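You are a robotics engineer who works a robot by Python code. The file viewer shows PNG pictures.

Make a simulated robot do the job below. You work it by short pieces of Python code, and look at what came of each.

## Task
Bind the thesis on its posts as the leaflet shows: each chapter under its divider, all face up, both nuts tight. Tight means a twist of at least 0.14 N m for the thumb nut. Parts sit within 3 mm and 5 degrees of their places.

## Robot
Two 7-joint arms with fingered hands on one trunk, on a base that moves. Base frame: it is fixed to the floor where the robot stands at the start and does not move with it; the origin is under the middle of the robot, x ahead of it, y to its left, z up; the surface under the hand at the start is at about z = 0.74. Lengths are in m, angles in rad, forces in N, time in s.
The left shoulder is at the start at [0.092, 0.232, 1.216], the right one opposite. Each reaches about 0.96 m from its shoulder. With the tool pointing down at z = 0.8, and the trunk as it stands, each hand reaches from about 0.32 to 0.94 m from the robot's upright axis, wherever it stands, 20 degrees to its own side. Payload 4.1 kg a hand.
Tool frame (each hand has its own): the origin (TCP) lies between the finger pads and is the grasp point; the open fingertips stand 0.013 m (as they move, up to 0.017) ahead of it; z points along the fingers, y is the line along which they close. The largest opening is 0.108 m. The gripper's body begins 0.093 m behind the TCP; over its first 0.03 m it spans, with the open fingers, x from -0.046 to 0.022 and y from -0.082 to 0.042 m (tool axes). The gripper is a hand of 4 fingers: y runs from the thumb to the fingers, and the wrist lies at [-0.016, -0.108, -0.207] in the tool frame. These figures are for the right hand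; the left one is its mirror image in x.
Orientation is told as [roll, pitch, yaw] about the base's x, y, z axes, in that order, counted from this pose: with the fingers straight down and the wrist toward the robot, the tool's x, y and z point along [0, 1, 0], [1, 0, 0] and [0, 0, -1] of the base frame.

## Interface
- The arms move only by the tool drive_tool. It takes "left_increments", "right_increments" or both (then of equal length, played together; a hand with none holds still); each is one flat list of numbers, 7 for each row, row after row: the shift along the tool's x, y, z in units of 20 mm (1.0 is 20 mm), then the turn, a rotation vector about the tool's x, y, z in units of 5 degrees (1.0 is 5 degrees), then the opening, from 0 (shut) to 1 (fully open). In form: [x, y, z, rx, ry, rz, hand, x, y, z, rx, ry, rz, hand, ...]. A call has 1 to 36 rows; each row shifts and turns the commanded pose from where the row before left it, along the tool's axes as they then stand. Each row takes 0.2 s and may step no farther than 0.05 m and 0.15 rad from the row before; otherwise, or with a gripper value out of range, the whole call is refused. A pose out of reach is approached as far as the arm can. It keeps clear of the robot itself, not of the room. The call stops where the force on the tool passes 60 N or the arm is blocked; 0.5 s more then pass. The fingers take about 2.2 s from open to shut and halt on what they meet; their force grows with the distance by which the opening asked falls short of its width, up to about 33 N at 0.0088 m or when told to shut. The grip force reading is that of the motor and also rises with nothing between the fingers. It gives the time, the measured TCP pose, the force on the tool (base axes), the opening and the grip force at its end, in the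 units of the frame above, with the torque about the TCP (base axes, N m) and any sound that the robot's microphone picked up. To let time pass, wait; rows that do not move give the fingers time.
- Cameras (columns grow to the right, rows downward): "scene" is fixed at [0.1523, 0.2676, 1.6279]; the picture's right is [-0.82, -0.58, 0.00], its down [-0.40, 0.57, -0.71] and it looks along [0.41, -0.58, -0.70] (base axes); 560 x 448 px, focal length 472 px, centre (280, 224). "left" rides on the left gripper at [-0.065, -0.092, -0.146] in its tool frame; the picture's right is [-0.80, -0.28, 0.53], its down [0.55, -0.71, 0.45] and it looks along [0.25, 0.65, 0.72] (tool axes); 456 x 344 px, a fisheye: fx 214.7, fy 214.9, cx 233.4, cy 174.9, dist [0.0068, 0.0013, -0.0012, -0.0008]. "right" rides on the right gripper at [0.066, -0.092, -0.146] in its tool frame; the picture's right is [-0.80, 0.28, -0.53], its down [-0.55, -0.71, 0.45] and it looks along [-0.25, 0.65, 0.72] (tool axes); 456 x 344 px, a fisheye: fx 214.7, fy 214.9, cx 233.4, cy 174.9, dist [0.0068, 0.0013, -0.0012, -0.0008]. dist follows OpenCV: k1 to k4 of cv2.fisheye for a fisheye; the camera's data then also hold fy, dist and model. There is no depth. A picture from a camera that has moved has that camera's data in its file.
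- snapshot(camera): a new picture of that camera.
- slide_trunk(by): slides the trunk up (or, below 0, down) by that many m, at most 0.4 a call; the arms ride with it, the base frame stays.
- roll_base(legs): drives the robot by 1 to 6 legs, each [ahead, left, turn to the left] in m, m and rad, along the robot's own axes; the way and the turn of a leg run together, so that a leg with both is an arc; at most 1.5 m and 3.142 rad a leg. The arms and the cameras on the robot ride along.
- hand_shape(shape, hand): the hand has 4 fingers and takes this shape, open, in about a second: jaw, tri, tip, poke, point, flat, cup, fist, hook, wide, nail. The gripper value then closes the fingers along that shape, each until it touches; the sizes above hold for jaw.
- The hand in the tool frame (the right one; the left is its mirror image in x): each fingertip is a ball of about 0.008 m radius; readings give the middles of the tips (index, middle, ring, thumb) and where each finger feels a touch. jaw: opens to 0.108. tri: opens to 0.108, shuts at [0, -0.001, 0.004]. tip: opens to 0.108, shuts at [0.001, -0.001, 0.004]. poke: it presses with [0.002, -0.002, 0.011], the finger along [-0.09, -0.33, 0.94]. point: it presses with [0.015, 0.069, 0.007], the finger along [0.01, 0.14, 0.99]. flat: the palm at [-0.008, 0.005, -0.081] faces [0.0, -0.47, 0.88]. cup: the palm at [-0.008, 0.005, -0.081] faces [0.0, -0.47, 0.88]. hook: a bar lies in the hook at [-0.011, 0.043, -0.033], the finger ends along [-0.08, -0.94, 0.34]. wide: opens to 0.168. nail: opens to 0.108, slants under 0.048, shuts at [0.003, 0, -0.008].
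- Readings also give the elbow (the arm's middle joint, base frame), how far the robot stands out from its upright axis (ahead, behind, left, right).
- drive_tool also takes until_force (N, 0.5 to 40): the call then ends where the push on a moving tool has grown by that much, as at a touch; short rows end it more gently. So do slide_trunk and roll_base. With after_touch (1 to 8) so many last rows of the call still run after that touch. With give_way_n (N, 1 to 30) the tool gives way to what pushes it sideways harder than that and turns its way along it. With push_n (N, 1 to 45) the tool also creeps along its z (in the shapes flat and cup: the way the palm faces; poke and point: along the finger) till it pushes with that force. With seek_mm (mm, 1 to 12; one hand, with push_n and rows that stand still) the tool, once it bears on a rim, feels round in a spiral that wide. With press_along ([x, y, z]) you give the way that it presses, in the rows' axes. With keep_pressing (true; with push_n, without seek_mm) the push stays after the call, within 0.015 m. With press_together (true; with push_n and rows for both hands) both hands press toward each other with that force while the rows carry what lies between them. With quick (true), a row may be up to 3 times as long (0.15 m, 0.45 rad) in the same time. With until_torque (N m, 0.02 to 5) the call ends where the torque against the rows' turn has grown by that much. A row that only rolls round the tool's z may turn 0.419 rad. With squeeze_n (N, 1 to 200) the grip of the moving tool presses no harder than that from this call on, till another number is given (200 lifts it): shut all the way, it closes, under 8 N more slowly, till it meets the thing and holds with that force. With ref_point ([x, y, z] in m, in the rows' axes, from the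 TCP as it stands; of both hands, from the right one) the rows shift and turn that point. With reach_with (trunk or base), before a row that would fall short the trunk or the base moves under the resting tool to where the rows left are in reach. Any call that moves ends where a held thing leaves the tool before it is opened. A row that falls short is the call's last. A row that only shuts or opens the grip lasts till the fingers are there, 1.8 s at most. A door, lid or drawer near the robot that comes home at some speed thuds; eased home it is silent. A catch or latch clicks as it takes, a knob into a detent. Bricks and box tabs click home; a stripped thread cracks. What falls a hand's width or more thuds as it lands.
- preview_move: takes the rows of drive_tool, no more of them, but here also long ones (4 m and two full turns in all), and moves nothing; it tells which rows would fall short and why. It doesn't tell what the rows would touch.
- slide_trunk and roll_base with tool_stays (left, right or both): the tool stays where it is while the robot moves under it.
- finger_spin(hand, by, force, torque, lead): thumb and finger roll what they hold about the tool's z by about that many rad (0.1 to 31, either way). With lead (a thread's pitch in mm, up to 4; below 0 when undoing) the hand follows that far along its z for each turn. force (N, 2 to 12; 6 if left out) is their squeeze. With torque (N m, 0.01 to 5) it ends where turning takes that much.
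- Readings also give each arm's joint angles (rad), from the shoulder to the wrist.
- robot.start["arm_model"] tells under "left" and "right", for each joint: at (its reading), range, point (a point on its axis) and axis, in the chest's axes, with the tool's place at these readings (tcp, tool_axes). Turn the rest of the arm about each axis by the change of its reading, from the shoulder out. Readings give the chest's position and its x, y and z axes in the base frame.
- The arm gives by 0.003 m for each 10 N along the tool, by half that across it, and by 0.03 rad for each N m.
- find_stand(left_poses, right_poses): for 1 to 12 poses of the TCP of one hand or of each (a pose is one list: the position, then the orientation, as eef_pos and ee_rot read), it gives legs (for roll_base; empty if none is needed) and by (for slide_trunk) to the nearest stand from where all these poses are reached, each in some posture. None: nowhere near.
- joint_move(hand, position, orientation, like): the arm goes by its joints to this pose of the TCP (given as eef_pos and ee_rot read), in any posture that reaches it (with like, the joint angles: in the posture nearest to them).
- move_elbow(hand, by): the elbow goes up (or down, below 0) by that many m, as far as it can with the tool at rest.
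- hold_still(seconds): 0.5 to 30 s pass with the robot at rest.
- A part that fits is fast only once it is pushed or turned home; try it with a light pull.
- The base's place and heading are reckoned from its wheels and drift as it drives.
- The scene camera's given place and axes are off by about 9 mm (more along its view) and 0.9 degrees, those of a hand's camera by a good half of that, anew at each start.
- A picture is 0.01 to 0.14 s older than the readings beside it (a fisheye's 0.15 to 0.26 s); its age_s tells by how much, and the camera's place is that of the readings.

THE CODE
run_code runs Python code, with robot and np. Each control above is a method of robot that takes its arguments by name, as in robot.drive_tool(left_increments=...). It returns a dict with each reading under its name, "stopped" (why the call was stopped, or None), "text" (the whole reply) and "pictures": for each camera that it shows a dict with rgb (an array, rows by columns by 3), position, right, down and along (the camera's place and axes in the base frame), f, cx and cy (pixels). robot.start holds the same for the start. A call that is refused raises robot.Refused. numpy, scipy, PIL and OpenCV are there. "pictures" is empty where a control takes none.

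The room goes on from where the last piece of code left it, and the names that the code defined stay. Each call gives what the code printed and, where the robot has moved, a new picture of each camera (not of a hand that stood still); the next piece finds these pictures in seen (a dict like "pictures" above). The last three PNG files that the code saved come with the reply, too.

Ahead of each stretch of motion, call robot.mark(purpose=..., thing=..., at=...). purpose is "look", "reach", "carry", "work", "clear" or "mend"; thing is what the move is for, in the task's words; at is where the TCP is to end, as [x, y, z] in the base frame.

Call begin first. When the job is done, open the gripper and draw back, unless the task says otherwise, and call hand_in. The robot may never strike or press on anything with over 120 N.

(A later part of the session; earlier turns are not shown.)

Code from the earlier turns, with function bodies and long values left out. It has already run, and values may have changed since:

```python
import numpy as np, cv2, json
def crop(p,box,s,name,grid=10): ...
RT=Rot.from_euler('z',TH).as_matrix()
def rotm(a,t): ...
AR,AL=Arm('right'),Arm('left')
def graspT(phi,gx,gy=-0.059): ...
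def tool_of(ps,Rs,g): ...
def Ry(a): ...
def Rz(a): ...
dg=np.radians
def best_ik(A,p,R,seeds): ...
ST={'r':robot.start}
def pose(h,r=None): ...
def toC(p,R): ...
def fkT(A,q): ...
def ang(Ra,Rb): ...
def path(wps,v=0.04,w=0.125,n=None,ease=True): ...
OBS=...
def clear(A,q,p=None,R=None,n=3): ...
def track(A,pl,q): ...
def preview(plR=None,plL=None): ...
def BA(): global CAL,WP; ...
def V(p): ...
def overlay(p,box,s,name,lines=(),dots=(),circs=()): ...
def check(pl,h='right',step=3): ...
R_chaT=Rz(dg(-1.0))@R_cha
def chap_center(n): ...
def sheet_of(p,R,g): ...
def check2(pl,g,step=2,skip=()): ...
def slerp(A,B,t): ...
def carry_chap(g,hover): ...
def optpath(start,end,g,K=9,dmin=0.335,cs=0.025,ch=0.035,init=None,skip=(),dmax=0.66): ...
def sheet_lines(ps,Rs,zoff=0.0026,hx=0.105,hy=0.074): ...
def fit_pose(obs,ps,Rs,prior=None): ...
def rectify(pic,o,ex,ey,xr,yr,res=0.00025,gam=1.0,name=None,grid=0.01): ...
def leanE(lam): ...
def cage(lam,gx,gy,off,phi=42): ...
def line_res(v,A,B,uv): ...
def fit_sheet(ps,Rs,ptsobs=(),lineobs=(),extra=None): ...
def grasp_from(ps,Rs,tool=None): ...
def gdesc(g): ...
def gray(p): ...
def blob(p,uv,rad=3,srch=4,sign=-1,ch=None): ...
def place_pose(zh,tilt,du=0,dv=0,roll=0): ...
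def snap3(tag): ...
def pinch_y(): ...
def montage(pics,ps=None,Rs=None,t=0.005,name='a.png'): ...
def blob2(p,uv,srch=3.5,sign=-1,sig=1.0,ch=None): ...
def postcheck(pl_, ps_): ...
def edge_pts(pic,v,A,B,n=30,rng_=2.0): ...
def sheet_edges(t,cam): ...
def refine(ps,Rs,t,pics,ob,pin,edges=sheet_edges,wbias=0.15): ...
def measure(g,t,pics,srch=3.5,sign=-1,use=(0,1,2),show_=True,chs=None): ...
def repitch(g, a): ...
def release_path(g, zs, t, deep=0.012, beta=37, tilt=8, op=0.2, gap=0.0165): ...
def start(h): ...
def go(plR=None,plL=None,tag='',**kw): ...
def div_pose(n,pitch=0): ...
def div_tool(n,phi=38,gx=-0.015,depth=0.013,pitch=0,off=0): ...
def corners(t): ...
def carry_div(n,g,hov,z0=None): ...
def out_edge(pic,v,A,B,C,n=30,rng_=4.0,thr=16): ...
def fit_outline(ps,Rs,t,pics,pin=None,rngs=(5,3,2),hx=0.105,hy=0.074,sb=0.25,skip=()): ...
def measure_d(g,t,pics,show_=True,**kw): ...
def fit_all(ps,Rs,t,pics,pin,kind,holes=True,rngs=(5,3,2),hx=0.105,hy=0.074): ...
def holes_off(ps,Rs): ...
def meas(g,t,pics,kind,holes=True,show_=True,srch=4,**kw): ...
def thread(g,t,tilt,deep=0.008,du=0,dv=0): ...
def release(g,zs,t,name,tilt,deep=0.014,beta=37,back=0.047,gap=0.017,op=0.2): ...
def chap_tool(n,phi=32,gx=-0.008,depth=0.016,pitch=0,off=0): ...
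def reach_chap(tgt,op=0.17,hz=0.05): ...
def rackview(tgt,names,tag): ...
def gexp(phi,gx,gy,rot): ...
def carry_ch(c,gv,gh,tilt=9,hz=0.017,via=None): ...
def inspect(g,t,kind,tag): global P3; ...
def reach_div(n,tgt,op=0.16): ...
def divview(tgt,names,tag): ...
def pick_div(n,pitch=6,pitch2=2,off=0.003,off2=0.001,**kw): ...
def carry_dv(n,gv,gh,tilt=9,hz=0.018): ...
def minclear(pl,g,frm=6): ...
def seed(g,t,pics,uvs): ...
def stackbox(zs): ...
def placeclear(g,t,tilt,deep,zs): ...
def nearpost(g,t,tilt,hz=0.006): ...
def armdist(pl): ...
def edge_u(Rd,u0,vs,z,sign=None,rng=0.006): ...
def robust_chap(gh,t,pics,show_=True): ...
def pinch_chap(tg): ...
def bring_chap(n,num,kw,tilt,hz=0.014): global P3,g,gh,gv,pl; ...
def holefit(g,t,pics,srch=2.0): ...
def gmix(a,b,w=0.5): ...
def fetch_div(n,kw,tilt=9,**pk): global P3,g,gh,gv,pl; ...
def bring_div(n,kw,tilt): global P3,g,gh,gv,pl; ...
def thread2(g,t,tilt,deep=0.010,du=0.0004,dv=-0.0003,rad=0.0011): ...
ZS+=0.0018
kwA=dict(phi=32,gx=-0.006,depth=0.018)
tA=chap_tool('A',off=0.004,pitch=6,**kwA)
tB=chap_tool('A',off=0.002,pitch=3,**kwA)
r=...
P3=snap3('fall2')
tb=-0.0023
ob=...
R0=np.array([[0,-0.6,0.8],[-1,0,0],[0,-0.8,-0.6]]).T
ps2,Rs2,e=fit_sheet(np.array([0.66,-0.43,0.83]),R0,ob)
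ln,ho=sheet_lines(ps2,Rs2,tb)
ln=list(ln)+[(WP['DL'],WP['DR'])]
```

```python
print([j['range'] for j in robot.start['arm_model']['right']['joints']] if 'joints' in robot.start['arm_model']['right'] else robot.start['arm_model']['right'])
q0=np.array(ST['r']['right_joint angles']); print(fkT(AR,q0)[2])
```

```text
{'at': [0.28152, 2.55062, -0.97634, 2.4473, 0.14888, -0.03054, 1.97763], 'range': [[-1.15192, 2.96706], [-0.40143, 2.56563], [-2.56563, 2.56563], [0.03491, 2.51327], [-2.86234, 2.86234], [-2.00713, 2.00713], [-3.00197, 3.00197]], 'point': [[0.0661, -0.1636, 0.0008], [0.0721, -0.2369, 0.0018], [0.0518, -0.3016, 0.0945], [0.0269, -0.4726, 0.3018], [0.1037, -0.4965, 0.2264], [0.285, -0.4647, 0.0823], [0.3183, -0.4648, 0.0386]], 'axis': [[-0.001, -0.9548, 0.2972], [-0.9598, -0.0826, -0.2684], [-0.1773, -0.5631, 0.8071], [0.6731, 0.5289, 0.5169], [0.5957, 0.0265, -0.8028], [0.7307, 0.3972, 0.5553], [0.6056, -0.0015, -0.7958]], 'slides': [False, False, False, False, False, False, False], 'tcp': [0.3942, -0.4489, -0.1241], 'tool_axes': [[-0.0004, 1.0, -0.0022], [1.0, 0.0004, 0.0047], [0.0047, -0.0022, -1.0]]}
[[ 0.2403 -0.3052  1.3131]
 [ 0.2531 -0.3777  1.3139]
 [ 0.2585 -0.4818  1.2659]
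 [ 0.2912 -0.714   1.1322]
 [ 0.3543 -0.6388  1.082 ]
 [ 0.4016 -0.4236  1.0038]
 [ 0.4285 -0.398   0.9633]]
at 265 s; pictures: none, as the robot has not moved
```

```python
OBS0=dict(OBS)
I3=np.eye(3)
OBS.pop('crack')
OBS['rackbase']=(np.array([0.616,-0.579,0.762]),np.array([0.185,0.11,0.022]),I3)
OBS['ch1']=(chap_center('D'),np.array([0.105,0.074,0.004]),R_chaT)
OBS['cover']=(chap_center('cov'),np.array([0.105,0.074,0.003]),R_chaT)
OBS['stack']=stackbox(ZS)
def lay_pose(al,uf=0.463,vc=-0.283,yaw=0,lift=0):
    # foot edge on the stack, head raised by al
    Rs=Rz(dg(yaw))@Ry(-dg(al)); return np.array([uf,vc,ZS+lift])-Rs@np.array([-0.105,0,-0.0023]),Rs
print(lay_pose(30)[1].T)
lo=np.array(robot.start['arm_model']['right']['range'])
rng=np.random.default_rng(0); seeds=[q0,np.array([0.66,1.3,-1.13,1.62,-1.69,1.93,0.95]),np.array([0.3,0.96,-0.68,2.2,-2.56,1.5,-0.3])]+[lo[:,0]+(lo[:,1]-lo[:,0])*rng.random(7) for _ in range(10)]
for phi in (-70,-90,-110):
    gr=graspT(dg(phi),0.085,-0.02)
    print('phi',phi)
    for nm,(ps,Rs) in dict(pick=(ps2,Rs2),l90=lay_pose(90),l60=lay_pose(60),l45=lay_pose(45),l35=lay_pose(35)).items():
        p,R=tool_of(ps,Rs,gr); S=best_ik(AR,*toC(p,R),seeds); out=[]
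        for m,q in S:
            if all(np.abs(q-o).max()>0.8 for _,o in out): out.append((m,q))
        print(' ',nm,p.round(3),[(round(m,2),q.round(2).tolist()) for m,q in out[:3]],clear(AR,out[0][1],p,R,2) if out else None)
```

```text
[[ 0.866  0.     0.5  ]
 [ 0.     1.     0.   ]
 [-0.5    0.     0.866]]
phi -70
  pick [ 0.672 -0.47   0.892] [(np.float64(0.24), [0.52, 1.08, -1.19, 0.78, -0.36, 1.77, 1.01]), (np.float64(0.1), [0.33, 0.91, -0.19, 1.05, 2.21, -1.91, -1.52]), (np.float64(0.0), [1.06, 1.04, -2.1, 0.79, -2.86, -1.75, -2.23])] [(0.044, 'thenar', 'ch1'), (0.046, 'pipI', 'ch1')]
  l90 [ 0.461 -0.303  0.974] [] None
  l60 [ 0.556 -0.303  0.949] [(np.float64(0.31), [0.35, 1.33, -0.68, 2.2, -1.96, 1.12, -1.81]), (np.float64(0.1), [1.77, -0.26, 2.47, 2.21, -1.05, -1.41, -1.3]), (np.float64(0.0), [1.25, 1.48, -2.09, 2.51, 0.54, -0.71, 2.14])] [(0.139, 'knR', 'ch1'), (0.141, 'pipR', 'ch1')]
  l45 [ 0.596 -0.303  0.92 ] [(np.float64(0.66), [0.51, 1.23, -0.85, 1.85, -1.66, 1.17, -2.06]), (np.float64(0.09), [1.58, -0.32, 2.27, 1.86, -1.24, -1.5, -0.88]), (np.float64(0.05), [1.67, 1.18, -2.52, 2.24, 1.18, -0.29, 1.86])] [(0.114, 'knR', 'ch1'), (0.117, 'pipM', 'stack')]
  l35 [ 0.617 -0.303  0.895] [(np.float64(0.78), [0.69, 1.18, -1.14, 1.61, -1.42, 1.15, -2.22]), (np.float64(0.49), [1.18, 1.25, -1.77, 2.02, 1.73, -0.78, 1.31]), (np.float64(0.17), [1.52, -0.23, 2.3, 1.6, -1.4, -1.48, -0.68])] [(0.085, 'pipM', 'stack'), (0.086, 'pipR', 'stack')]
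phi -90
  pick [ 0.672 -0.47   0.892] [(np.float64(0.59), [0.26, 1.21, -0.92, 1.11, -0.31, 1.42, 0.86]), (np.float64(0.34), [0.07, 0.88, 0.1, 1.36, 2.15, -1.67, -1.59]), (np.float64(0.01), [1.0, 1.28, -1.94, 1.12, -2.85, -1.41, -2.46])] [(0.026, 'thenar', 'ch1'), (0.027, 'fore3', 'ch1')]
  l90 [ 0.461 -0.303  0.974] [] None
  l60 [ 0.556 -0.303  0.949] [(np.float64(0.31), [0.8, 1.25, -1.08, 2.21, -2.0, 1.39, -1.75])] [(0.153, 'pipR', 'ch1'), (0.163, 'knR', 'ch1')]
  l45 [ 0.596 -0.303  0.92 ] [(np.float64(0.68), [0.98, 1.19, -1.37, 1.83, -1.67, 1.23, -2.05]), (np.float64(0.09), [1.75, 1.0, -2.47, 2.22, 1.38, -0.55, 1.66]), (np.float64(0.0), [1.74, -0.4, 2.43, 1.82, -1.48, -1.17, -0.87])] [(0.121, 'pipM', 'stack'), (0.122, 'pipI', 'stack')]
  l35 [ 0.617 -0.303  0.895] [(np.float64(0.73), [1.01, 1.09, -1.48, 1.57, -1.46, 1.25, -2.27]), (np.float64(0.03), [1.61, -0.37, 2.35, 1.98, 1.64, 1.3, 2.06]), (np.float64(0.0), [1.51, -0.4, 2.2, 1.56, -1.53, -1.39, -0.68])] [(0.089, 'pipM', 'stack'), (0.09, 'pipI', 'stack')]
phi -110
  pick [ 0.672 -0.47   0.892] [(np.float64(0.89), [-0.0, 1.26, -0.75, 1.37, -0.13, 1.11, 0.54]), (np.float64(0.51), [-0.12, 0.72, 0.34, 1.58, 2.04, -1.5, -1.71]), (np.float64(0.09), [0.75, 1.43, -1.65, 1.33, -2.77, -1.18, -2.75])] [(0.007, 'thenar', 'ch1'), (0.019, 'fore3', 'ch1')]
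  l90 [ 0.461 -0.303  0.974] [] None
  l60 [ 0.556 -0.303  0.949] [(np.float64(0.37), [1.33, 1.06, -1.68, 2.15, -1.94, 1.43, -1.64])] [(0.155, 'cam', 'lhand'), (0.159, 'pipI', 'stack')]
  l45 [ 0.596 -0.303  0.92 ] [(np.float64(0.64), [1.25, 1.02, -1.66, 1.79, -1.7, 1.36, -2.06])] [(0.118, 'pipI', 'stack'), (0.122, 'pipM', 'stack')]
  l35 [ 0.617 -0.303  0.895] [(np.float64(0.62), [1.18, 0.94, -1.65, 1.54, -1.55, 1.39, -2.32]), (np.float64(0.0), [1.77, -0.4, 2.53, 1.93, 1.4, 0.97, 2.09])] [(0.086, 'pipI', 'stack'), (0.09, 'pipM', 'stack')]
at 265 s; pictures: none, as the robot has not moved
```

```python
OBS['ch2']=(ps2,np.array([0.105,0.074,0.003]),Rs2)
gr=graspT(dg(-80),0.105-0.021,-0.018)
tP=tool_of(ps2-Rs2[:,2]*0.0005,Rs2,gr); hv=(tP[0]+Rs2[:,0]*0.042,tP[1])
p,R=pose('right')
tmid=chap_tool('C',phi=20)[1]
W=[(p,R,0),(p+[0.0,0.0,0.05],slerp(R,tmid,0.12),0.1),(np.array([0.565,-0.36,0.975]),slerp(R,tmid,0.55),0.25),(np.array([0.62,-0.44,0.99]),slerp(tmid,hv[1],0.12),0.25),(hv[0]+Rs2[:,0]*0.035+[-0.005,0.012,0.005],slerp(tmid,hv[1],0.78),0.25),(*hv,0.25)]
pl=path(W,v=0.04,w=0.125); print(len(pl)); check(pl+[(*tP,0.25)],step=1); rr=preview(pl+[(*tP,0.25)])
```

```text
30
0 [ 0.5385 -0.2969  0.872 ] [-0.27  1.1  -0.53  2.31 -2.78  0.72  0.17] 0.0 [(0.045, 'pipR', 'stack'), (0.046, 'pipM', 'stack')]
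1 [ 0.5385 -0.2969  0.8952] [-0.26  1.09 -0.46  2.4  -2.71  0.92  0.2 ] 0.0 [(0.072, 'pipM', 'stack'), (0.072, 'pipR', 'stack')]
2 [ 0.5386 -0.2972  0.9149] [-0.21  1.05 -0.41  2.48 -2.65  1.16  0.26] 0.0 [(0.067, 'wrist', 'torso'), (0.085, 'ring', 'torso')]
3 [ 0.5402 -0.3013  0.9293] [-0.21  0.92 -0.28  2.51 -2.57  1.41  0.21] 0.0002 [(0.06, 'wrist', 'torso'), (0.083, 'ring', 'torso')]
4 [ 0.5432 -0.3092  0.9416] [-0.12  0.9  -0.26  2.51 -2.49  1.59  0.29] 0.0055 [(0.061, 'wrist', 'torso'), (0.088, 'ring', 'torso')]
5 [ 0.5473 -0.3195  0.9522] [ 0.07  1.02 -0.4   2.51 -2.38  1.67  0.54] 0.0027 [(0.069, 'wrist', 'torso'), (0.097, 'ring', 'torso')]
6 [ 0.5521 -0.3313  0.961 ] [ 0.15  1.01 -0.4   2.49 -2.28  1.8   0.63] 0.0 [(0.082, 'wrist', 'torso'), (0.109, 'ring', 'torso')]
7 [ 0.5573 -0.3437  0.9681] [ 0.22  1.02 -0.41  2.44 -2.18  1.88  0.72] 0.0 [(0.101, 'wrist', 'torso'), (0.124, 'ring', 'torso')]
8 [ 0.5628 -0.3556  0.9734] [ 0.29  1.03 -0.43  2.38 -2.08  1.94  0.79] 0.0 [(0.122, 'wrist', 'torso'), (0.129, 'pipI', 'ch2')]
9 [ 0.5682 -0.3659  0.9769] [ 0.36  1.04 -0.47  2.3  -1.99  1.98  0.86] 0.0 [(0.127, 'pipI', 'ch2'), (0.132, 'pipI', 'cover')]
10 [ 0.5738 -0.3754  0.9797] [ 0.44  1.08 -0.55  2.22 -1.89  1.98  0.93] 0.0 [(0.125, 'pipI', 'ch2'), (0.136, 'pipI', 'cover')]
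11 [ 0.5796 -0.3845  0.982 ] [ 0.51  1.1  -0.63  2.13 -1.8   1.98  0.99] 0.0 [(0.124, 'pipI', 'ch2'), (0.138, 'pipM', 'ch2')]
12 [ 0.5856 -0.3935  0.9841] [ 0.57  1.12 -0.71  2.04 -1.72  1.99  1.03] 0.0 [(0.123, 'pipI', 'ch2'), (0.137, 'pipM', 'ch2')]
13 [ 0.5919 -0.4024  0.9859] [ 0.63  1.13 -0.78  1.95 -1.64  1.99  1.06] 0.0 [(0.122, 'pipI', 'ch2'), (0.135, 'pipM', 'ch2')]
14 [ 0.5986 -0.4117  0.9875] [ 0.68  1.15 -0.84  1.85 -1.56  1.99  1.08] 0.0 [(0.121, 'pipI', 'ch2'), (0.133, 'pipM', 'ch2')]
15 [ 0.6059 -0.4214  0.9888] [ 0.71  1.16 -0.89  1.75 -1.49  1.99  1.09] 0.0 [(0.121, 'pipI', 'ch2'), (0.131, 'pipM', 'ch2')]
16 [ 0.6139 -0.432   0.9898] [ 0.73  1.17 -0.92  1.65 -1.41  1.99  1.09] 0.0 [(0.119, 'pipI', 'ch2'), (0.129, 'pipM', 'ch2')]
17 [ 0.6225 -0.4433  0.9899] [ 0.72  1.2  -0.93  1.57 -1.34  1.96  1.08] 0.0 [(0.116, 'pipI', 'ch2'), (0.121, 'thenar', 'ch2')]
18 [ 0.6308 -0.4541  0.9887] [ 0.7   1.23 -0.93  1.49 -1.26  1.92  1.05] 0.0 [(0.112, 'pipI', 'ch2'), (0.114, 'thenar', 'ch2')]
19 [ 0.6386 -0.4641  0.9865] [ 0.69  1.25 -0.94  1.41 -1.19  1.89  1.03] 0.0 [(0.108, 'pipI', 'ch2'), (0.108, 'thenar', 'ch2')]
20 [ 0.6459 -0.4734  0.9836] [ 0.67  1.26 -0.94  1.34 -1.11  1.87  1.  ] 0.0 [(0.103, 'thenar', 'ch2'), (0.104, 'pipI', 'ch2')]
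21 [ 0.6527 -0.4818  0.9801] [ 0.64  1.26 -0.95  1.26 -1.03  1.85  0.98] 0.0 [(0.1, 'pipI', 'ch2'), (0.101, 'thenar', 'ch2')]
22 [ 0.6588 -0.4892  0.9761] [ 0.61  1.26 -0.95  1.18 -0.94  1.84  0.97] 0.0 [(0.096, 'pipI', 'ch2'), (0.099, 'thenar', 'ch2')]
23 [ 0.664  -0.4953  0.9715] [ 0.58  1.26 -0.95  1.11 -0.86  1.83  0.96] 0.0 [(0.093, 'pipI', 'ch2'), (0.095, 'pipR', 'ch2')]
24 [ 0.6682 -0.4998  0.9664] [ 0.55  1.25 -0.95  1.05 -0.77  1.82  0.96] 0.0 [(0.089, 'pipI', 'ch2'), (0.09, 'pipR', 'ch2')]
25 [ 0.6709 -0.5022  0.9607] [ 0.51  1.24 -0.94  1.01 -0.68  1.8   0.97] 0.0 [(0.084, 'pipR', 'ch2'), (0.085, 'pipI', 'ch2')]
26 [ 0.6721 -0.5018  0.9531] [ 0.46  1.23 -0.93  0.98 -0.6   1.77  0.99] 0.0 [(0.077, 'pipR', 'ch2'), (0.078, 'pipI', 'ch2')]
27 [ 0.6729 -0.4992  0.9415] [ 0.41  1.21 -0.91  0.96 -0.51  1.72  1.  ] 0.0 [(0.066, 'pipR', 'ch2'), (0.067, 'pipI', 'ch2')]
28 [ 0.6732 -0.4958  0.9309] [ 0.37  1.19 -0.9   0.96 -0.45  1.68  1.02] 0.0 [(0.056, 'pipR', 'ch2'), (0.057, 'pipI', 'ch2')]
29 [ 0.6733 -0.4937  0.9256] [ 0.34  1.19 -0.89  0.96 -0.41  1.66  1.02] 0.0 [(0.05, 'pipR', 'ch2'), (0.052, 'pipI', 'ch2')]
30 [ 0.6696 -0.4689  0.8918] [ 0.34  1.12 -0.92  0.95 -0.43  1.61  1.  ] 0.0 [(0.025, 'pipI', 'ch2'), (0.025, 'pipR', 'ch2')]
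right hand would fall short: row 5, 6 (row 5: joint 4 at its end (1 is at the shoulder); short by 0.013 m and 0.105 rad; another posture of the arm reaches the last pose; with reach_with the robot looks for a place from which the rows are in reach)
right fingertips at the last pose, as now bent (base frame): [[0.518, -0.613, 0.893], [0.54, -0.628, 0.886], [0.557, -0.626, 0.888], [0.527, -0.62, 0.895]]
at 267 s; pictures: scene
```

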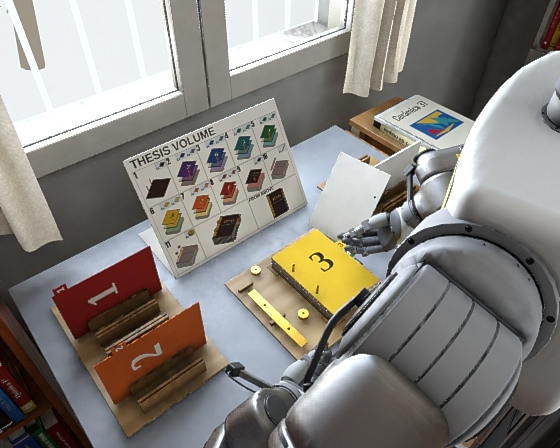

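```python
pre=(hv[0]+Rs2[:,0]*0.02+[0,0.004,0.004],hv[1]); s0=(p+[0.005,0,0.015],R)
mid=optpath(s0,pre,None,K=8,dmin=0.30,cs=0.035,ch=0.04,init=lambda ts:np.array([s0[0]*(1-t)+pre[0]*t+np.sin(np.pi*t)*np.array([0.03,0.03,0.04]) for t in ts]))
pl=path([(p,R,0),(*s0,0.05)]+[(*m,0.25) for m in mid]+[(*hv,0.25)],v=0.04,w=0.125); print(len(pl)); check(pl+[(*tP,0.25)],step=2); rr=preview(pl+[(*tP,0.25)])
```

```text
27
0 [ 0.5433 -0.2969  0.8746] [-0.27  1.12 -0.53  2.29 -2.78  0.65  0.15] 0.0 [(0.046, 'pipR', 'stack'), (0.047, 'pipM', 'stack')]
2 [ 0.5546 -0.3135  0.8871] [-0.24  1.17 -0.47  2.3  -2.55  0.73  0.21] 0.0 [(0.066, 'pipM', 'stack'), (0.066, 'pipR', 'stack')]
4 [ 0.5641 -0.3326  0.8964] [-0.21  1.23 -0.43  2.27 -2.3   0.8   0.28] 0.0 [(0.076, 'palm', 'cover'), (0.076, 'pipI', 'ch2')]
6 [ 0.575  -0.3515  0.9076] [-0.16  1.29 -0.41  2.21 -2.03  0.85  0.34] 0.0 [(0.074, 'pipI', 'ch2'), (0.076, 'knI', 'ch2')]
8 [ 0.5859 -0.3703  0.9185] [-0.12  1.35 -0.4   2.14 -1.77  0.9   0.37] 0.0 [(0.073, 'pipI', 'ch2'), (0.075, 'knI', 'ch2')]
10 [ 0.5968 -0.3889  0.9289] [-0.08  1.38 -0.4   2.04 -1.53  0.97  0.39] 0.0 [(0.072, 'pipI', 'ch2'), (0.073, 'knI', 'ch2')]
12 [ 0.6077 -0.4072  0.9387] [-0.03  1.4  -0.41  1.93 -1.32  1.07  0.43] 0.0 [(0.071, 'pipI', 'ch2'), (0.074, 'knI', 'ch2')]
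14 [ 0.6185 -0.425   0.9474] [ 0.02  1.4  -0.44  1.81 -1.15  1.18  0.49] 0.0 [(0.07, 'pipI', 'ch2'), (0.079, 'knI', 'ch2')]
16 [ 0.6291 -0.4422  0.9547] [ 0.08  1.39 -0.49  1.67 -1.    1.29  0.57] 0.0 [(0.072, 'pipI', 'ch2'), (0.082, 'thenar', 'ch2')]
18 [ 0.6397 -0.4585  0.9596] [ 0.14  1.37 -0.55  1.53 -0.87  1.39  0.66] 0.0 [(0.076, 'pipI', 'ch2'), (0.083, 'thenar', 'ch2')]
20 [ 0.65   -0.4736  0.9616] [ 0.2   1.34 -0.61  1.38 -0.75  1.49  0.76] 0.0 [(0.08, 'pipI', 'ch2'), (0.086, 'thenar', 'ch2')]
22 [ 0.6601 -0.4874  0.9593] [ 0.25  1.29 -0.68  1.23 -0.63  1.58  0.87] 0.0 [(0.081, 'pipI', 'ch2'), (0.089, 'thenar', 'ch2')]
24 [ 0.6687 -0.4926  0.9445] [ 0.29  1.22 -0.76  1.07 -0.53  1.64  0.99] 0.0 [(0.07, 'pipI', 'ch2'), (0.072, 'pipR', 'ch2')]
26 [ 0.6733 -0.4937  0.9256] [ 0.32  1.16 -0.81  0.95 -0.47  1.68  1.05] 0.0 [(0.05, 'pipR', 'ch2'), (0.052, 'pipI', 'ch2')]
27 [ 0.6696 -0.4689  0.8918] [ 0.32  1.1  -0.84  0.94 -0.49  1.63  1.02] 0.0 [(0.025, 'pipI', 'ch2'), (0.025, 'pipR', 'ch2')]
every row is in reach
right fingertips at the last pose, as now bent (base frame): [[0.517, -0.615, 0.893], [0.54, -0.628, 0.887], [0.556, -0.624, 0.888], [0.526, -0.62, 0.896]]
at 268 s; pictures: scene
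```

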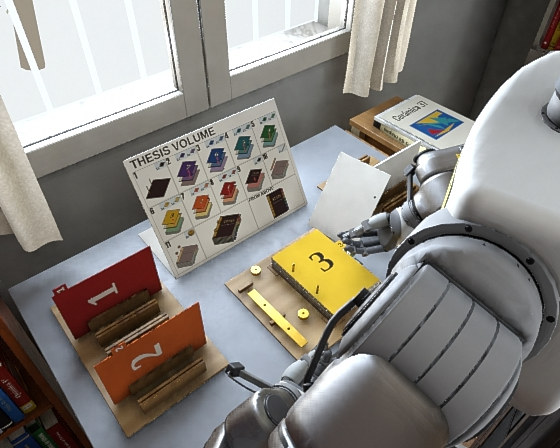

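```python
robot.mark(purpose='mend',thing='chapter 2',at=list(RT@tP[0]))
r=go(pl); P3=snap3('hov2m')
ln,ho=sheet_lines(ps2,Rs2,0.0023); ln2,_=sheet_lines(ps2,Rs2,-0.0023)
overlay(P3[0],(60,110,400,344),3.6,'a.png',lines=list(ln)+list(ln2)[:0]+[(WP['DL'],WP['DR'])],dots=ho,circs=[(tP[0]+tP[1]@np.array(t),0.007) for t in ST['r']['right_fingertips']])
overlay(P3[1],(280,90,470,280),5,'b.png',lines=ln2,dots=[pose('right')[0]])
```

```text
t 274.4 stopped None heard None
right [ 0.6727 -0.4961  0.9232] err mm [-0.6 -2.4 -2.4] deg [ 0.04 -0.06 -0.05] F [-0.4, 0.1, -0.1] T [0.02, -0.02, 0.0] open 0.0264 0.2 q [0.241, 1.086, -0.555, 0.939, -0.648, 1.733, 1.134] touch None
at 274 s; pictures: scene, right, left, a.png, b.png
```

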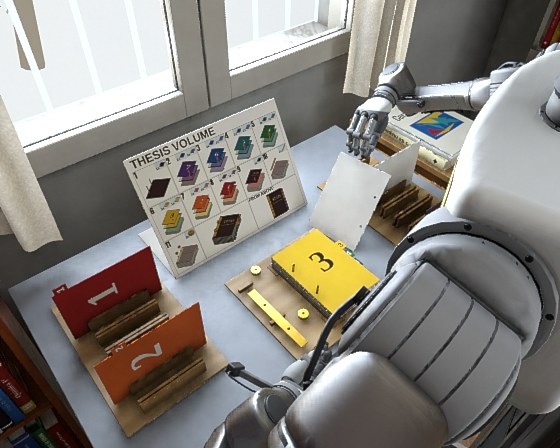

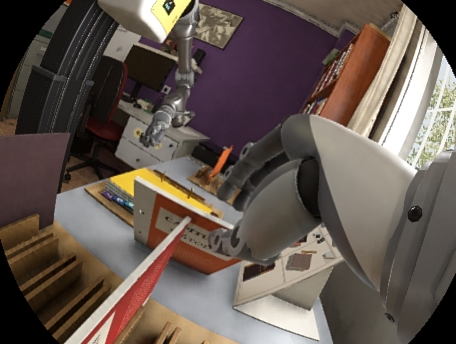

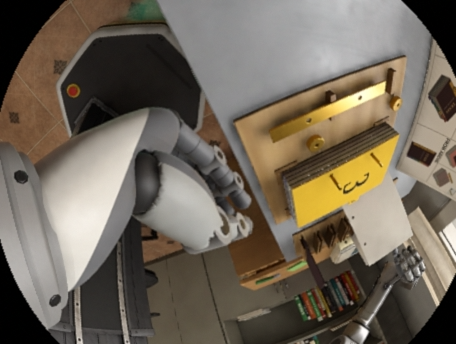

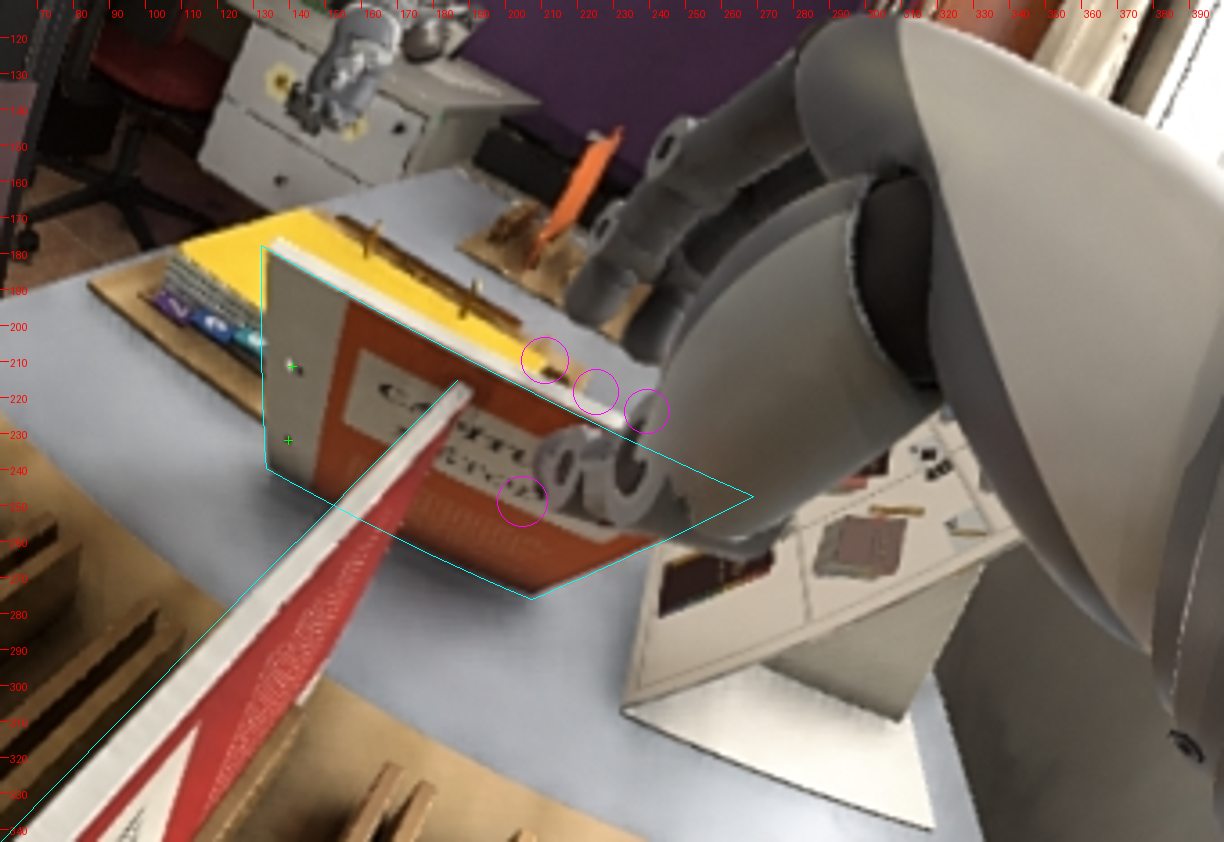

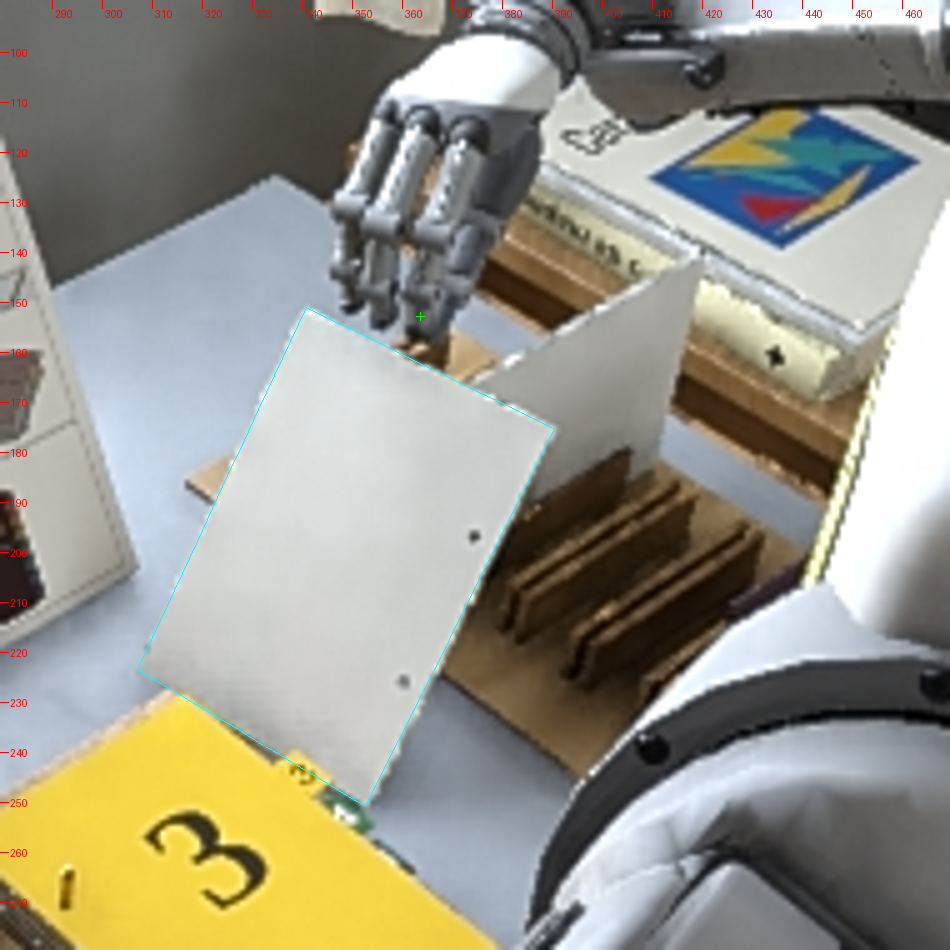

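```python
gr=graspT(dg(-80),0.105-0.022,-0.020); tP=tool_of(ps2-Rs2[:,2]*0.0005,Rs2,gr)
pl=path([(*pose('right'),0.25),(tP[0]+Rs2[:,0]*0.022,tP[1],0.25),(*tP,0.25)],v=0.016)
q,e=track(AR,pl,ST['r']['right_joint angles'])[-1]; cl=[c for c in clear(AR,q,*tP,n=14) if c[2]!='ch2']; print(cl[:4])
if cl[0][0]>0.015:
    r=go(pl,until_force=4)
    if not r['stopped']:
        r=go([(*tP,0)]*4); print(r['right_fingertips'])
P3=snap3('pinch2m'); overlay(P3[0],(60,110,400,344),3.6,'a.png',lines=list(ln)+[(WP['DL'],WP['DR'])],dots=ho); overlay(P3[1],(280,90,470,280),5,'b.png',lines=ln2,dots=[pose('right')[0]])
```

```text
[(0.035, 'thenar', 'ch1'), (0.043, 'fore2', 'ch1'), (0.043, 'pipI', 'ch1'), (0.052, 'cam', 'ch1')]
t 276.5 stopped None heard None
right [ 0.6721 -0.466   0.892 ] err mm [0.6 2.  1. ] deg [ 0.04 -0.06 -0.05] F [-0.2, 0.2, -0.7] T [0.02, 0.0, 0.01] open 0.0264 0.0 q [0.253, 1.021, -0.585, 0.923, -0.679, 1.682, 1.112] touch None
t 277.8 stopped None heard None
right [ 0.6711 -0.4665  0.8921] err mm [-0.4  1.6  1.1] deg [ 0.05 -0.1   0.03] F [-0.1, 0.8, 1.8] T [0.01, 0.02, 0.01] open 0.002 0.7 q [0.251, 1.021, -0.585, 0.922, -0.679, 1.684, 1.11] touch [[0.0092, 0.0018, 0.005], [-0.0096, 0.0025, 0.0036], None, [0.0007, -0.0033, 0.0038]]
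[[0.0084, 0.0091, 0.0053], [-0.0102, 0.0091, 0.0036], [-0.0276, 0.0092, 0.0003], [0.0002, -0.0113, 0.0044]]
at 278 s; pictures: scene, right, left, a.png, b.png
```

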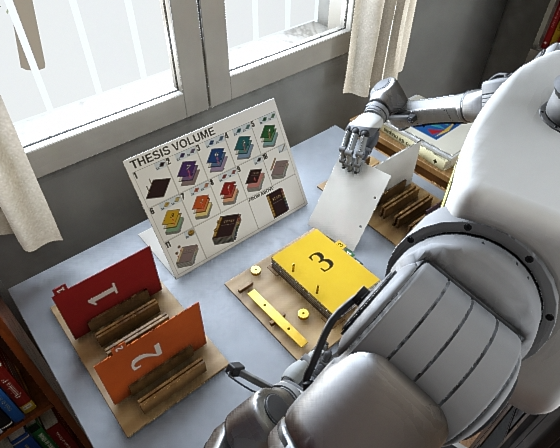

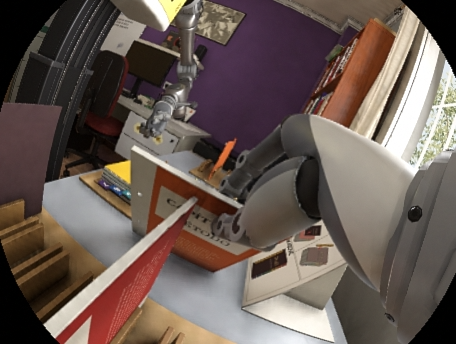

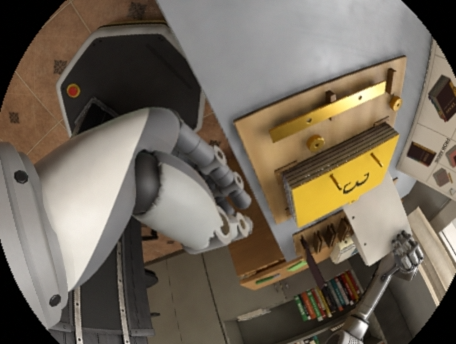

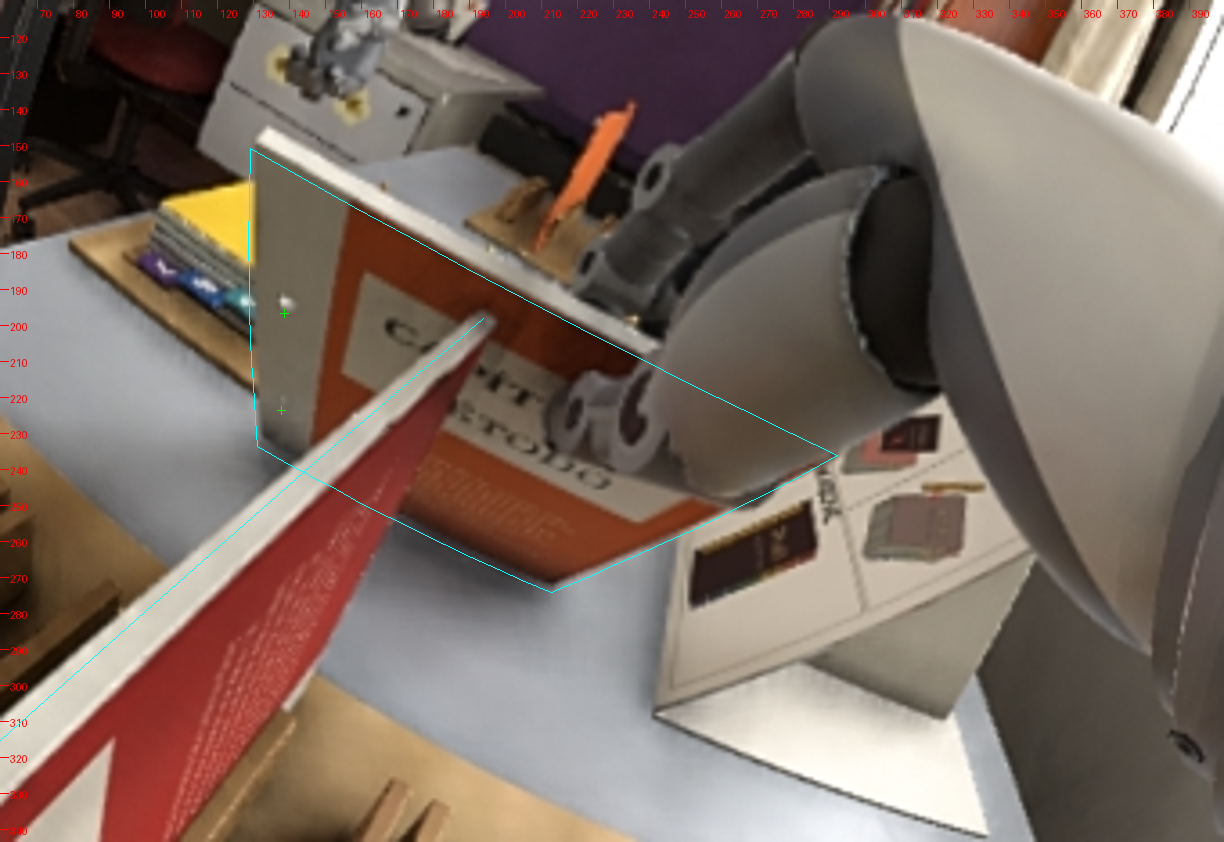

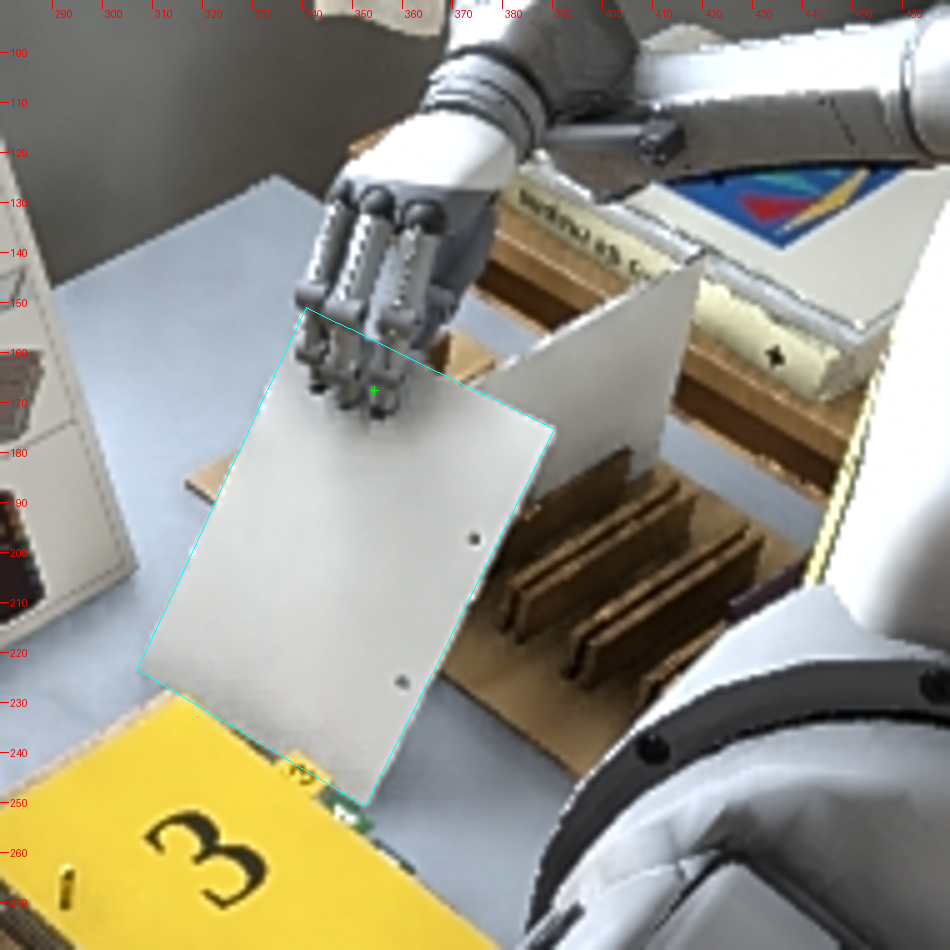

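```python
r=go([(*tP,0)]*2); print(r['right_fingertips'])
g2m=gr
# path of the sheet: pivot upright about the foot edge, lift, yaw, lean over the stack
foot=ps2+Rs2@np.array([-0.105,0,0]); ax=Rs2[:,1]
def piv(a,lift=0):
    D=rotm(ax,dg(a)); Rs=D@Rs2; return foot+[0,0,lift]-Rs@np.array([-0.105,0,0]),Rs
print(piv(20)[1].T)
```

```text
t 278.7 stopped None heard None
right [ 0.6723 -0.4691  0.8903] err mm [ 0.8 -1.  -0.7] deg [ 0.05 -0.1   0.03] F [0.8, 0.3, 0.4] T [0.05, -0.03, 0.01] open 0.0 33.4 q [0.253, 1.021, -0.586, 0.916, -0.677, 1.688, 1.107] touch [[0.0092, 0.0033, 0.0042], [-0.009, 0.0031, 0.0026], [-0.0272, 0.0017, -0.0009], [0.0012, -0.002, 0.0036]]
[[0.009, 0.0074, 0.0044], [-0.0083, 0.0079, 0.0032], [-0.027, 0.008, -0.0011], [0.0019, -0.0067, 0.0032]]
[[ 0.0423 -0.2831  0.9581]
 [-0.989  -0.1481 -0.0001]
 [ 0.142  -0.9476 -0.2863]]
at 279 s; pictures: scene
```

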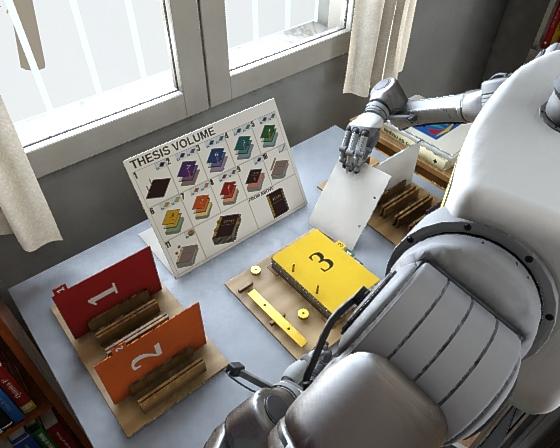

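```python
OBS.pop('ch2')
def shp(f,psi,al):
    Rs=Rz(dg(psi))@Ry(-dg(al)); return np.array(f)-Rs@np.array([-0.105,0,0]),Rs
print(foot,ang(shp(foot,98.5,126.6)[1],Rs2))
g2m=grasp_from(ps2,Rs2); print(gdesc(g2m))
K=[(foot+[0,0,0.0005],98.5,114),(foot+[0,0,0.004],98.5,102),(foot+[0,-0.002,0.035],95,92),([0.622,-0.36,0.808],80,86),([0.57,-0.335,0.812],45,76),([0.50,-0.295,0.808],12,65),([0.468,-0.285,0.797],0,61)]
W=[(*pose('right'),0)]+[(*tool_of(*shp(*k),g2m),0) for k in K]
pl=path(W,v=0.025,w=0.1); print(len(pl)); check2(pl,g2m,2,skip=('table',)); rr=preview(pl[:36])
```

```text
[ 0.6351 -0.3604  0.7399] 0.0007091861403374991
tcp in sheet mm [ 83.1 -20.6   0.9] phi -80.1 tool-vs-sheet rot(xyz tool) [-0.  -0.  -0.1]
26
0 [ 0.671 -0.463  0.894] [ 0.26  1.04 -0.6   0.96 -0.69  1.64  1.14] 0.0 [(0.037, 'thenar', 'ch1')] sheet [(0.009, 'board'), (0.021, 'ch1')]
2 [ 0.667 -0.435  0.911] [ 0.24  1.14 -0.62  1.23 -0.77  1.42  1.31] 0.0 [(0.051, 'thenar', 'ch1')] sheet [(0.009, 'board'), (0.039, 'stack')]
4 [ 0.662 -0.401  0.925] [ 0.31  1.22 -0.69  1.45 -0.91  1.24  1.54] 0.0 [(0.071, 'thenar', 'ch1')] sheet [(0.009, 'board'), (0.039, 'stack')]
6 [ 0.657 -0.37   0.959] [ 0.43  1.31 -0.77  1.64 -1.06  1.12  1.86] 0.0 [(0.12, 'thenar', 'ch1')] sheet [(0.024, 'board'), (0.041, 'stack')]
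8 [ 0.649 -0.357  0.989] [ 0.49  1.39 -0.8   1.79 -1.14  1.    2.18] 0.0 [(0.155, 'thenar', 'ch1')] sheet [(0.039, 'stack'), (0.052, 'board')]
10 [ 0.641 -0.347  0.996] [ 0.54  1.45 -0.86  1.89 -1.26  0.89  2.48] 0.0 [(0.167, 'thenar', 'ch1')] sheet [(0.03, 'stack'), (0.057, 'board')]
12 [ 0.633 -0.336  0.995] [ 0.6   1.47 -0.92  1.97 -1.41  0.83  2.82] 0.0 [(0.176, 'thenar', 'ch1')] sheet [(0.025, 'stack'), (0.058, 'board')]
14 [ 0.624 -0.325  0.995] [ 1.76  1.43 -2.41  2.05 -1.22  0.26  3.  ] 0.0 [(0.185, 'thenar', 'ch1')] sheet [(0.027, 'stack'), (0.06, 'board')]
16 [ 0.614 -0.317  0.995] [ 1.84  1.37 -2.57  2.05 -1.04  0.18  3.  ] 0.026 [(0.195, 'pipR', 'ch1')] sheet [(0.028, 'stack'), (0.061, 'board')]
18 [ 0.605 -0.308  0.992] [ 1.8   1.36 -2.57  2.03 -0.89  0.17  3.  ] 0.055 [(0.19, 'pipR', 'ch1')] sheet [(0.029, 'stack'), (0.061, 'board')]
20 [ 0.594 -0.302  0.986] [ 1.73  1.34 -2.57  2.02 -0.74  0.12  3.  ] 0.079 [(0.182, 'pipR', 'ch1')] sheet [(0.027, 'stack'), (0.051, 'posts')]
22 [ 0.581 -0.299  0.978] [ 1.64  1.34 -2.57  2.06 -0.59  0.02  3.  ] 0.098 [(0.17, 'pipR', 'ch1')] sheet [(0.024, 'stack'), (0.037, 'posts')]
24 [ 0.563 -0.304  0.965] [ 1.53  1.34 -2.57  2.15 -0.45 -0.17  3.  ] 0.104 [(0.153, 'pipR', 'ch1')] sheet [(0.016, 'stack'), (0.031, 'posts')]
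25 [ 0.558 -0.306  0.962] [ 1.72  1.28 -2.57  2.51  0.5  -0.68  2.3 ] 0.002 [(0.149, 'pipR', 'ch1')] sheet [(0.013, 'stack'), (0.03, 'posts')]
right hand would fall short: row 18, 19, 20, 21, 22, 23, 24, 25 (row 18: joint 6, 7 at its end (1 is at the shoulder); short by 0.007 m and 0.087 rad; another posture of the arm reaches the last pose; with reach_with the robot looks for a place from which the rows are in reach)
right fingertips at the last pose, as now bent (base frame): [[0.47, -0.429, 0.958], [0.465, -0.446, 0.955], [0.461, -0.464, 0.956], [0.456, -0.433, 0.964]]
at 279 s; pictures: scene
```

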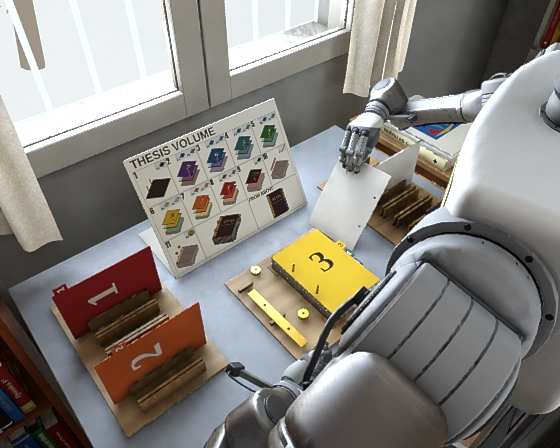

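```python
def attcp(pt,psi,al):
    Rs=Rz(dg(psi))@Ry(-dg(al)); return np.array(pt),Rs@g2m[1]
K=[(foot+[0,0,0.0005],98.5,114),(foot+[0,0,0.004],98.5,102),(foot+[0,-0.002,0.035],100,92)]
W=[(*pose('right'),0)]+[(*tool_of(*shp(*k),g2m),0) for k in K]
W+=[(*attcp(*k),0) for k in [([0.65,-0.335,0.99],112,82),([0.64,-0.315,0.998],140,73),([0.63,-0.31,0.998],180,68),([0.625,-0.305,0.998],225,68),([0.615,-0.305,0.996],270,68),([0.60,-0.305,0.99],315,66),([0.575,-0.305,0.975],348,63)]]
W+=[(*tool_of(*shp([0.468,-0.285,0.797],0,61),g2m),0)]
pl=path(W,v=0.025,w=0.115); print(len(pl)); check2(pl,g2m,3,skip=('table',)); rr=preview(pl[1::2])
```

```text
48
0 [ 0.671 -0.462  0.895] [ 0.25  1.04 -0.6   0.97 -0.69  1.63  1.14] 0.0 [(0.038, 'thenar', 'ch1')] sheet [(0.009, 'board'), (0.021, 'ch1')]
3 [ 0.663 -0.408  0.922] [ 0.28  1.2  -0.66  1.4  -0.88  1.27  1.49] 0.0 [(0.065, 'thenar', 'ch1')] sheet [(0.009, 'board'), (0.039, 'stack')]
6 [ 0.655 -0.357  0.972] [ 0.54  1.29 -0.82  1.67 -1.14  1.2   1.91] 0.0 [(0.143, 'thenar', 'ch1')] sheet [(0.034, 'board'), (0.042, 'stack')]
9 [ 0.647 -0.328  0.993] [ 0.78  1.21 -0.96  1.73 -1.29  1.37  1.95] 0.0 [(0.183, 'fore3', 'leaf')] sheet [(0.049, 'stack'), (0.058, 'board')]
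12 [ 0.641 -0.316  0.998] [ 0.91  1.15 -1.06  1.77 -1.38  1.49  1.82] 0.0 [(0.199, 'fore3', 'leaf')] sheet [(0.057, 'stack'), (0.058, 'rackbase')]
15 [ 0.635 -0.312  0.998] [ 0.99  1.13 -1.15  1.83 -1.45  1.55  1.62] 0.0 [(0.203, 'pipR', 'posts')] sheet [(0.057, 'ch1'), (0.058, 'rackbase')]
18 [ 0.631 -0.31   0.998] [ 1.06  1.11 -1.23  1.91 -1.52  1.59  1.4 ] 0.0 [(0.201, 'pipI', 'ch1')] sheet [(0.065, 'stack'), (0.071, 'rackbase')]
21 [ 0.628 -0.308  0.998] [ 1.12  1.11 -1.31  1.98 -1.58  1.61  1.16] 0.0 [(0.191, 'pipI', 'ch1')] sheet [(0.052, 'stack'), (0.071, 'leaf')]
24 [ 0.626 -0.305  0.998] [ 1.18  1.12 -1.37  2.04 -1.64  1.61  0.89] 0.0 [(0.182, 'pipI', 'ch1')] sheet [(0.04, 'stack'), (0.057, 'leaf')]
27 [ 0.623 -0.305  0.998] [ 1.23  1.14 -1.44  2.11 -1.72  1.6   0.62] 0.0 [(0.173, 'pipI', 'ch1')] sheet [(0.039, 'stack'), (0.045, 'posts')]
30 [ 0.619 -0.305  0.997] [ 1.26  1.17 -1.49  2.18 -1.81  1.56  0.34] 0.0 [(0.167, 'pipI', 'ch1')] sheet [(0.036, 'posts'), (0.038, 'stack')]
33 [ 0.614 -0.305  0.996] [ 1.29  1.22 -1.54  2.24 -1.91  1.49  0.04] 0.0 [(0.162, 'pipM', 'ch1')] sheet [(0.037, 'stack'), (0.049, 'posts')]
36 [ 0.608 -0.305  0.994] [ 1.29  1.29 -1.56  2.29 -1.99  1.39 -0.29] 0.0 [(0.157, 'pipM', 'ch1')] sheet [(0.036, 'stack'), (0.044, 'posts')]
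39 [ 0.601 -0.305  0.99 ] [ 1.28  1.35 -1.58  2.31 -2.04  1.26 -0.65] 0.0 [(0.151, 'pipR', 'ch1')] sheet [(0.023, 'posts'), (0.034, 'stack')]
42 [ 0.589 -0.305  0.984] [ 1.26  1.4  -1.59  2.3  -2.04  1.12 -1.03] 0.0 [(0.148, 'pipR', 'ch1')] sheet [(-0.001, 'posts'), (0.029, 'stack')]
45 [ 0.57  -0.305  0.971] [ 1.22  1.42 -1.61  2.26 -1.99  0.99 -1.43] 0.0 [(0.149, 'pipR', 'ch1')] sheet [(0.012, 'posts'), (0.02, 'stack')]
47 [ 0.558 -0.306  0.962] [ 1.2   1.41 -1.61  2.24 -1.96  0.95 -1.59] 0.0 [(0.149, 'pipR', 'ch1')] sheet [(0.013, 'stack'), (0.03, 'posts')]
every row is in reach
right fingertips at the last pose, as now bent (base frame): [[0.47, -0.428, 0.957], [0.465, -0.446, 0.955], [0.461, -0.464, 0.956], [0.456, -0.433, 0.964]]
at 279 s; pictures: scene
```

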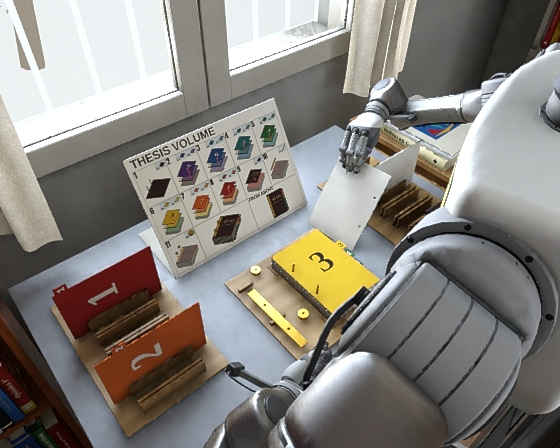

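```python
W=[(*pose('right'),0)]+[(*tool_of(*shp(*k),g2m),0) for k in K]
W+=[(*attcp(*k),0) for k in [([0.65,-0.335,0.99],112,82),([0.64,-0.32,0.998],140,74),([0.63,-0.32,1.0],180,71)]]
plA=path(W,v=0.02,w=0.1); print(len(plA)); a,b=minclear(plA,g2m,7); rr=preview(plA)
if 'every row' in rr['text'] and b>0.015:
    robot.mark(purpose='mend',thing='chapter 2',at=list(RT@tool_of(*shp([0.468,-0.285,0.786],0,60),g2m)[0]))
    r=go(plA); P3=snap3('hang2m'); ps,Rs=sheet_of(*pose('right'),g2m); ln,ho=sheet_lines(ps,Rs,0.0023)
    overlay(P3[0],(60,110,400,344),3.6,'a.png',lines=ln,dots=ho); overlay(P3[1],(240,110,440,300),5,'b.png',lines=ln,dots=ho)
```

```text
24
rows 24 arm (0.134, 'thenar', 'ch1') sheet (0.029, 'board') end q [ 1.08  1.14 -1.27  1.9  -1.48  1.59  1.3 ] ikerr 0.0
every row is in reach
right fingertips at the last pose, as now bent (base frame): [[0.52, -0.476, 0.996], [0.525, -0.459, 0.994], [0.529, -0.441, 0.995], [0.535, -0.472, 1.0]]
t 284.1 stopped None heard None
right [ 0.6291 -0.3202  1.    ] err mm [-0.9 -0.2  0. ] deg [-0.12  0.06  0.09] F [0.4, -0.3, -0.9] T [0.02, 0.03, 0.03] open 0.0 33.2 q [0.904, 1.077, -1.009, 1.908, -1.567, 1.765, 1.319] touch [[0.0092, 0.0049, 0.0039], [-0.0073, 0.0018, 0.0026], [-0.0265, 0.0011, -0.0012], [0.0009, -0.0022, 0.0031]]
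at 284 s; pictures: scene, right, left, a.png, b.png
```

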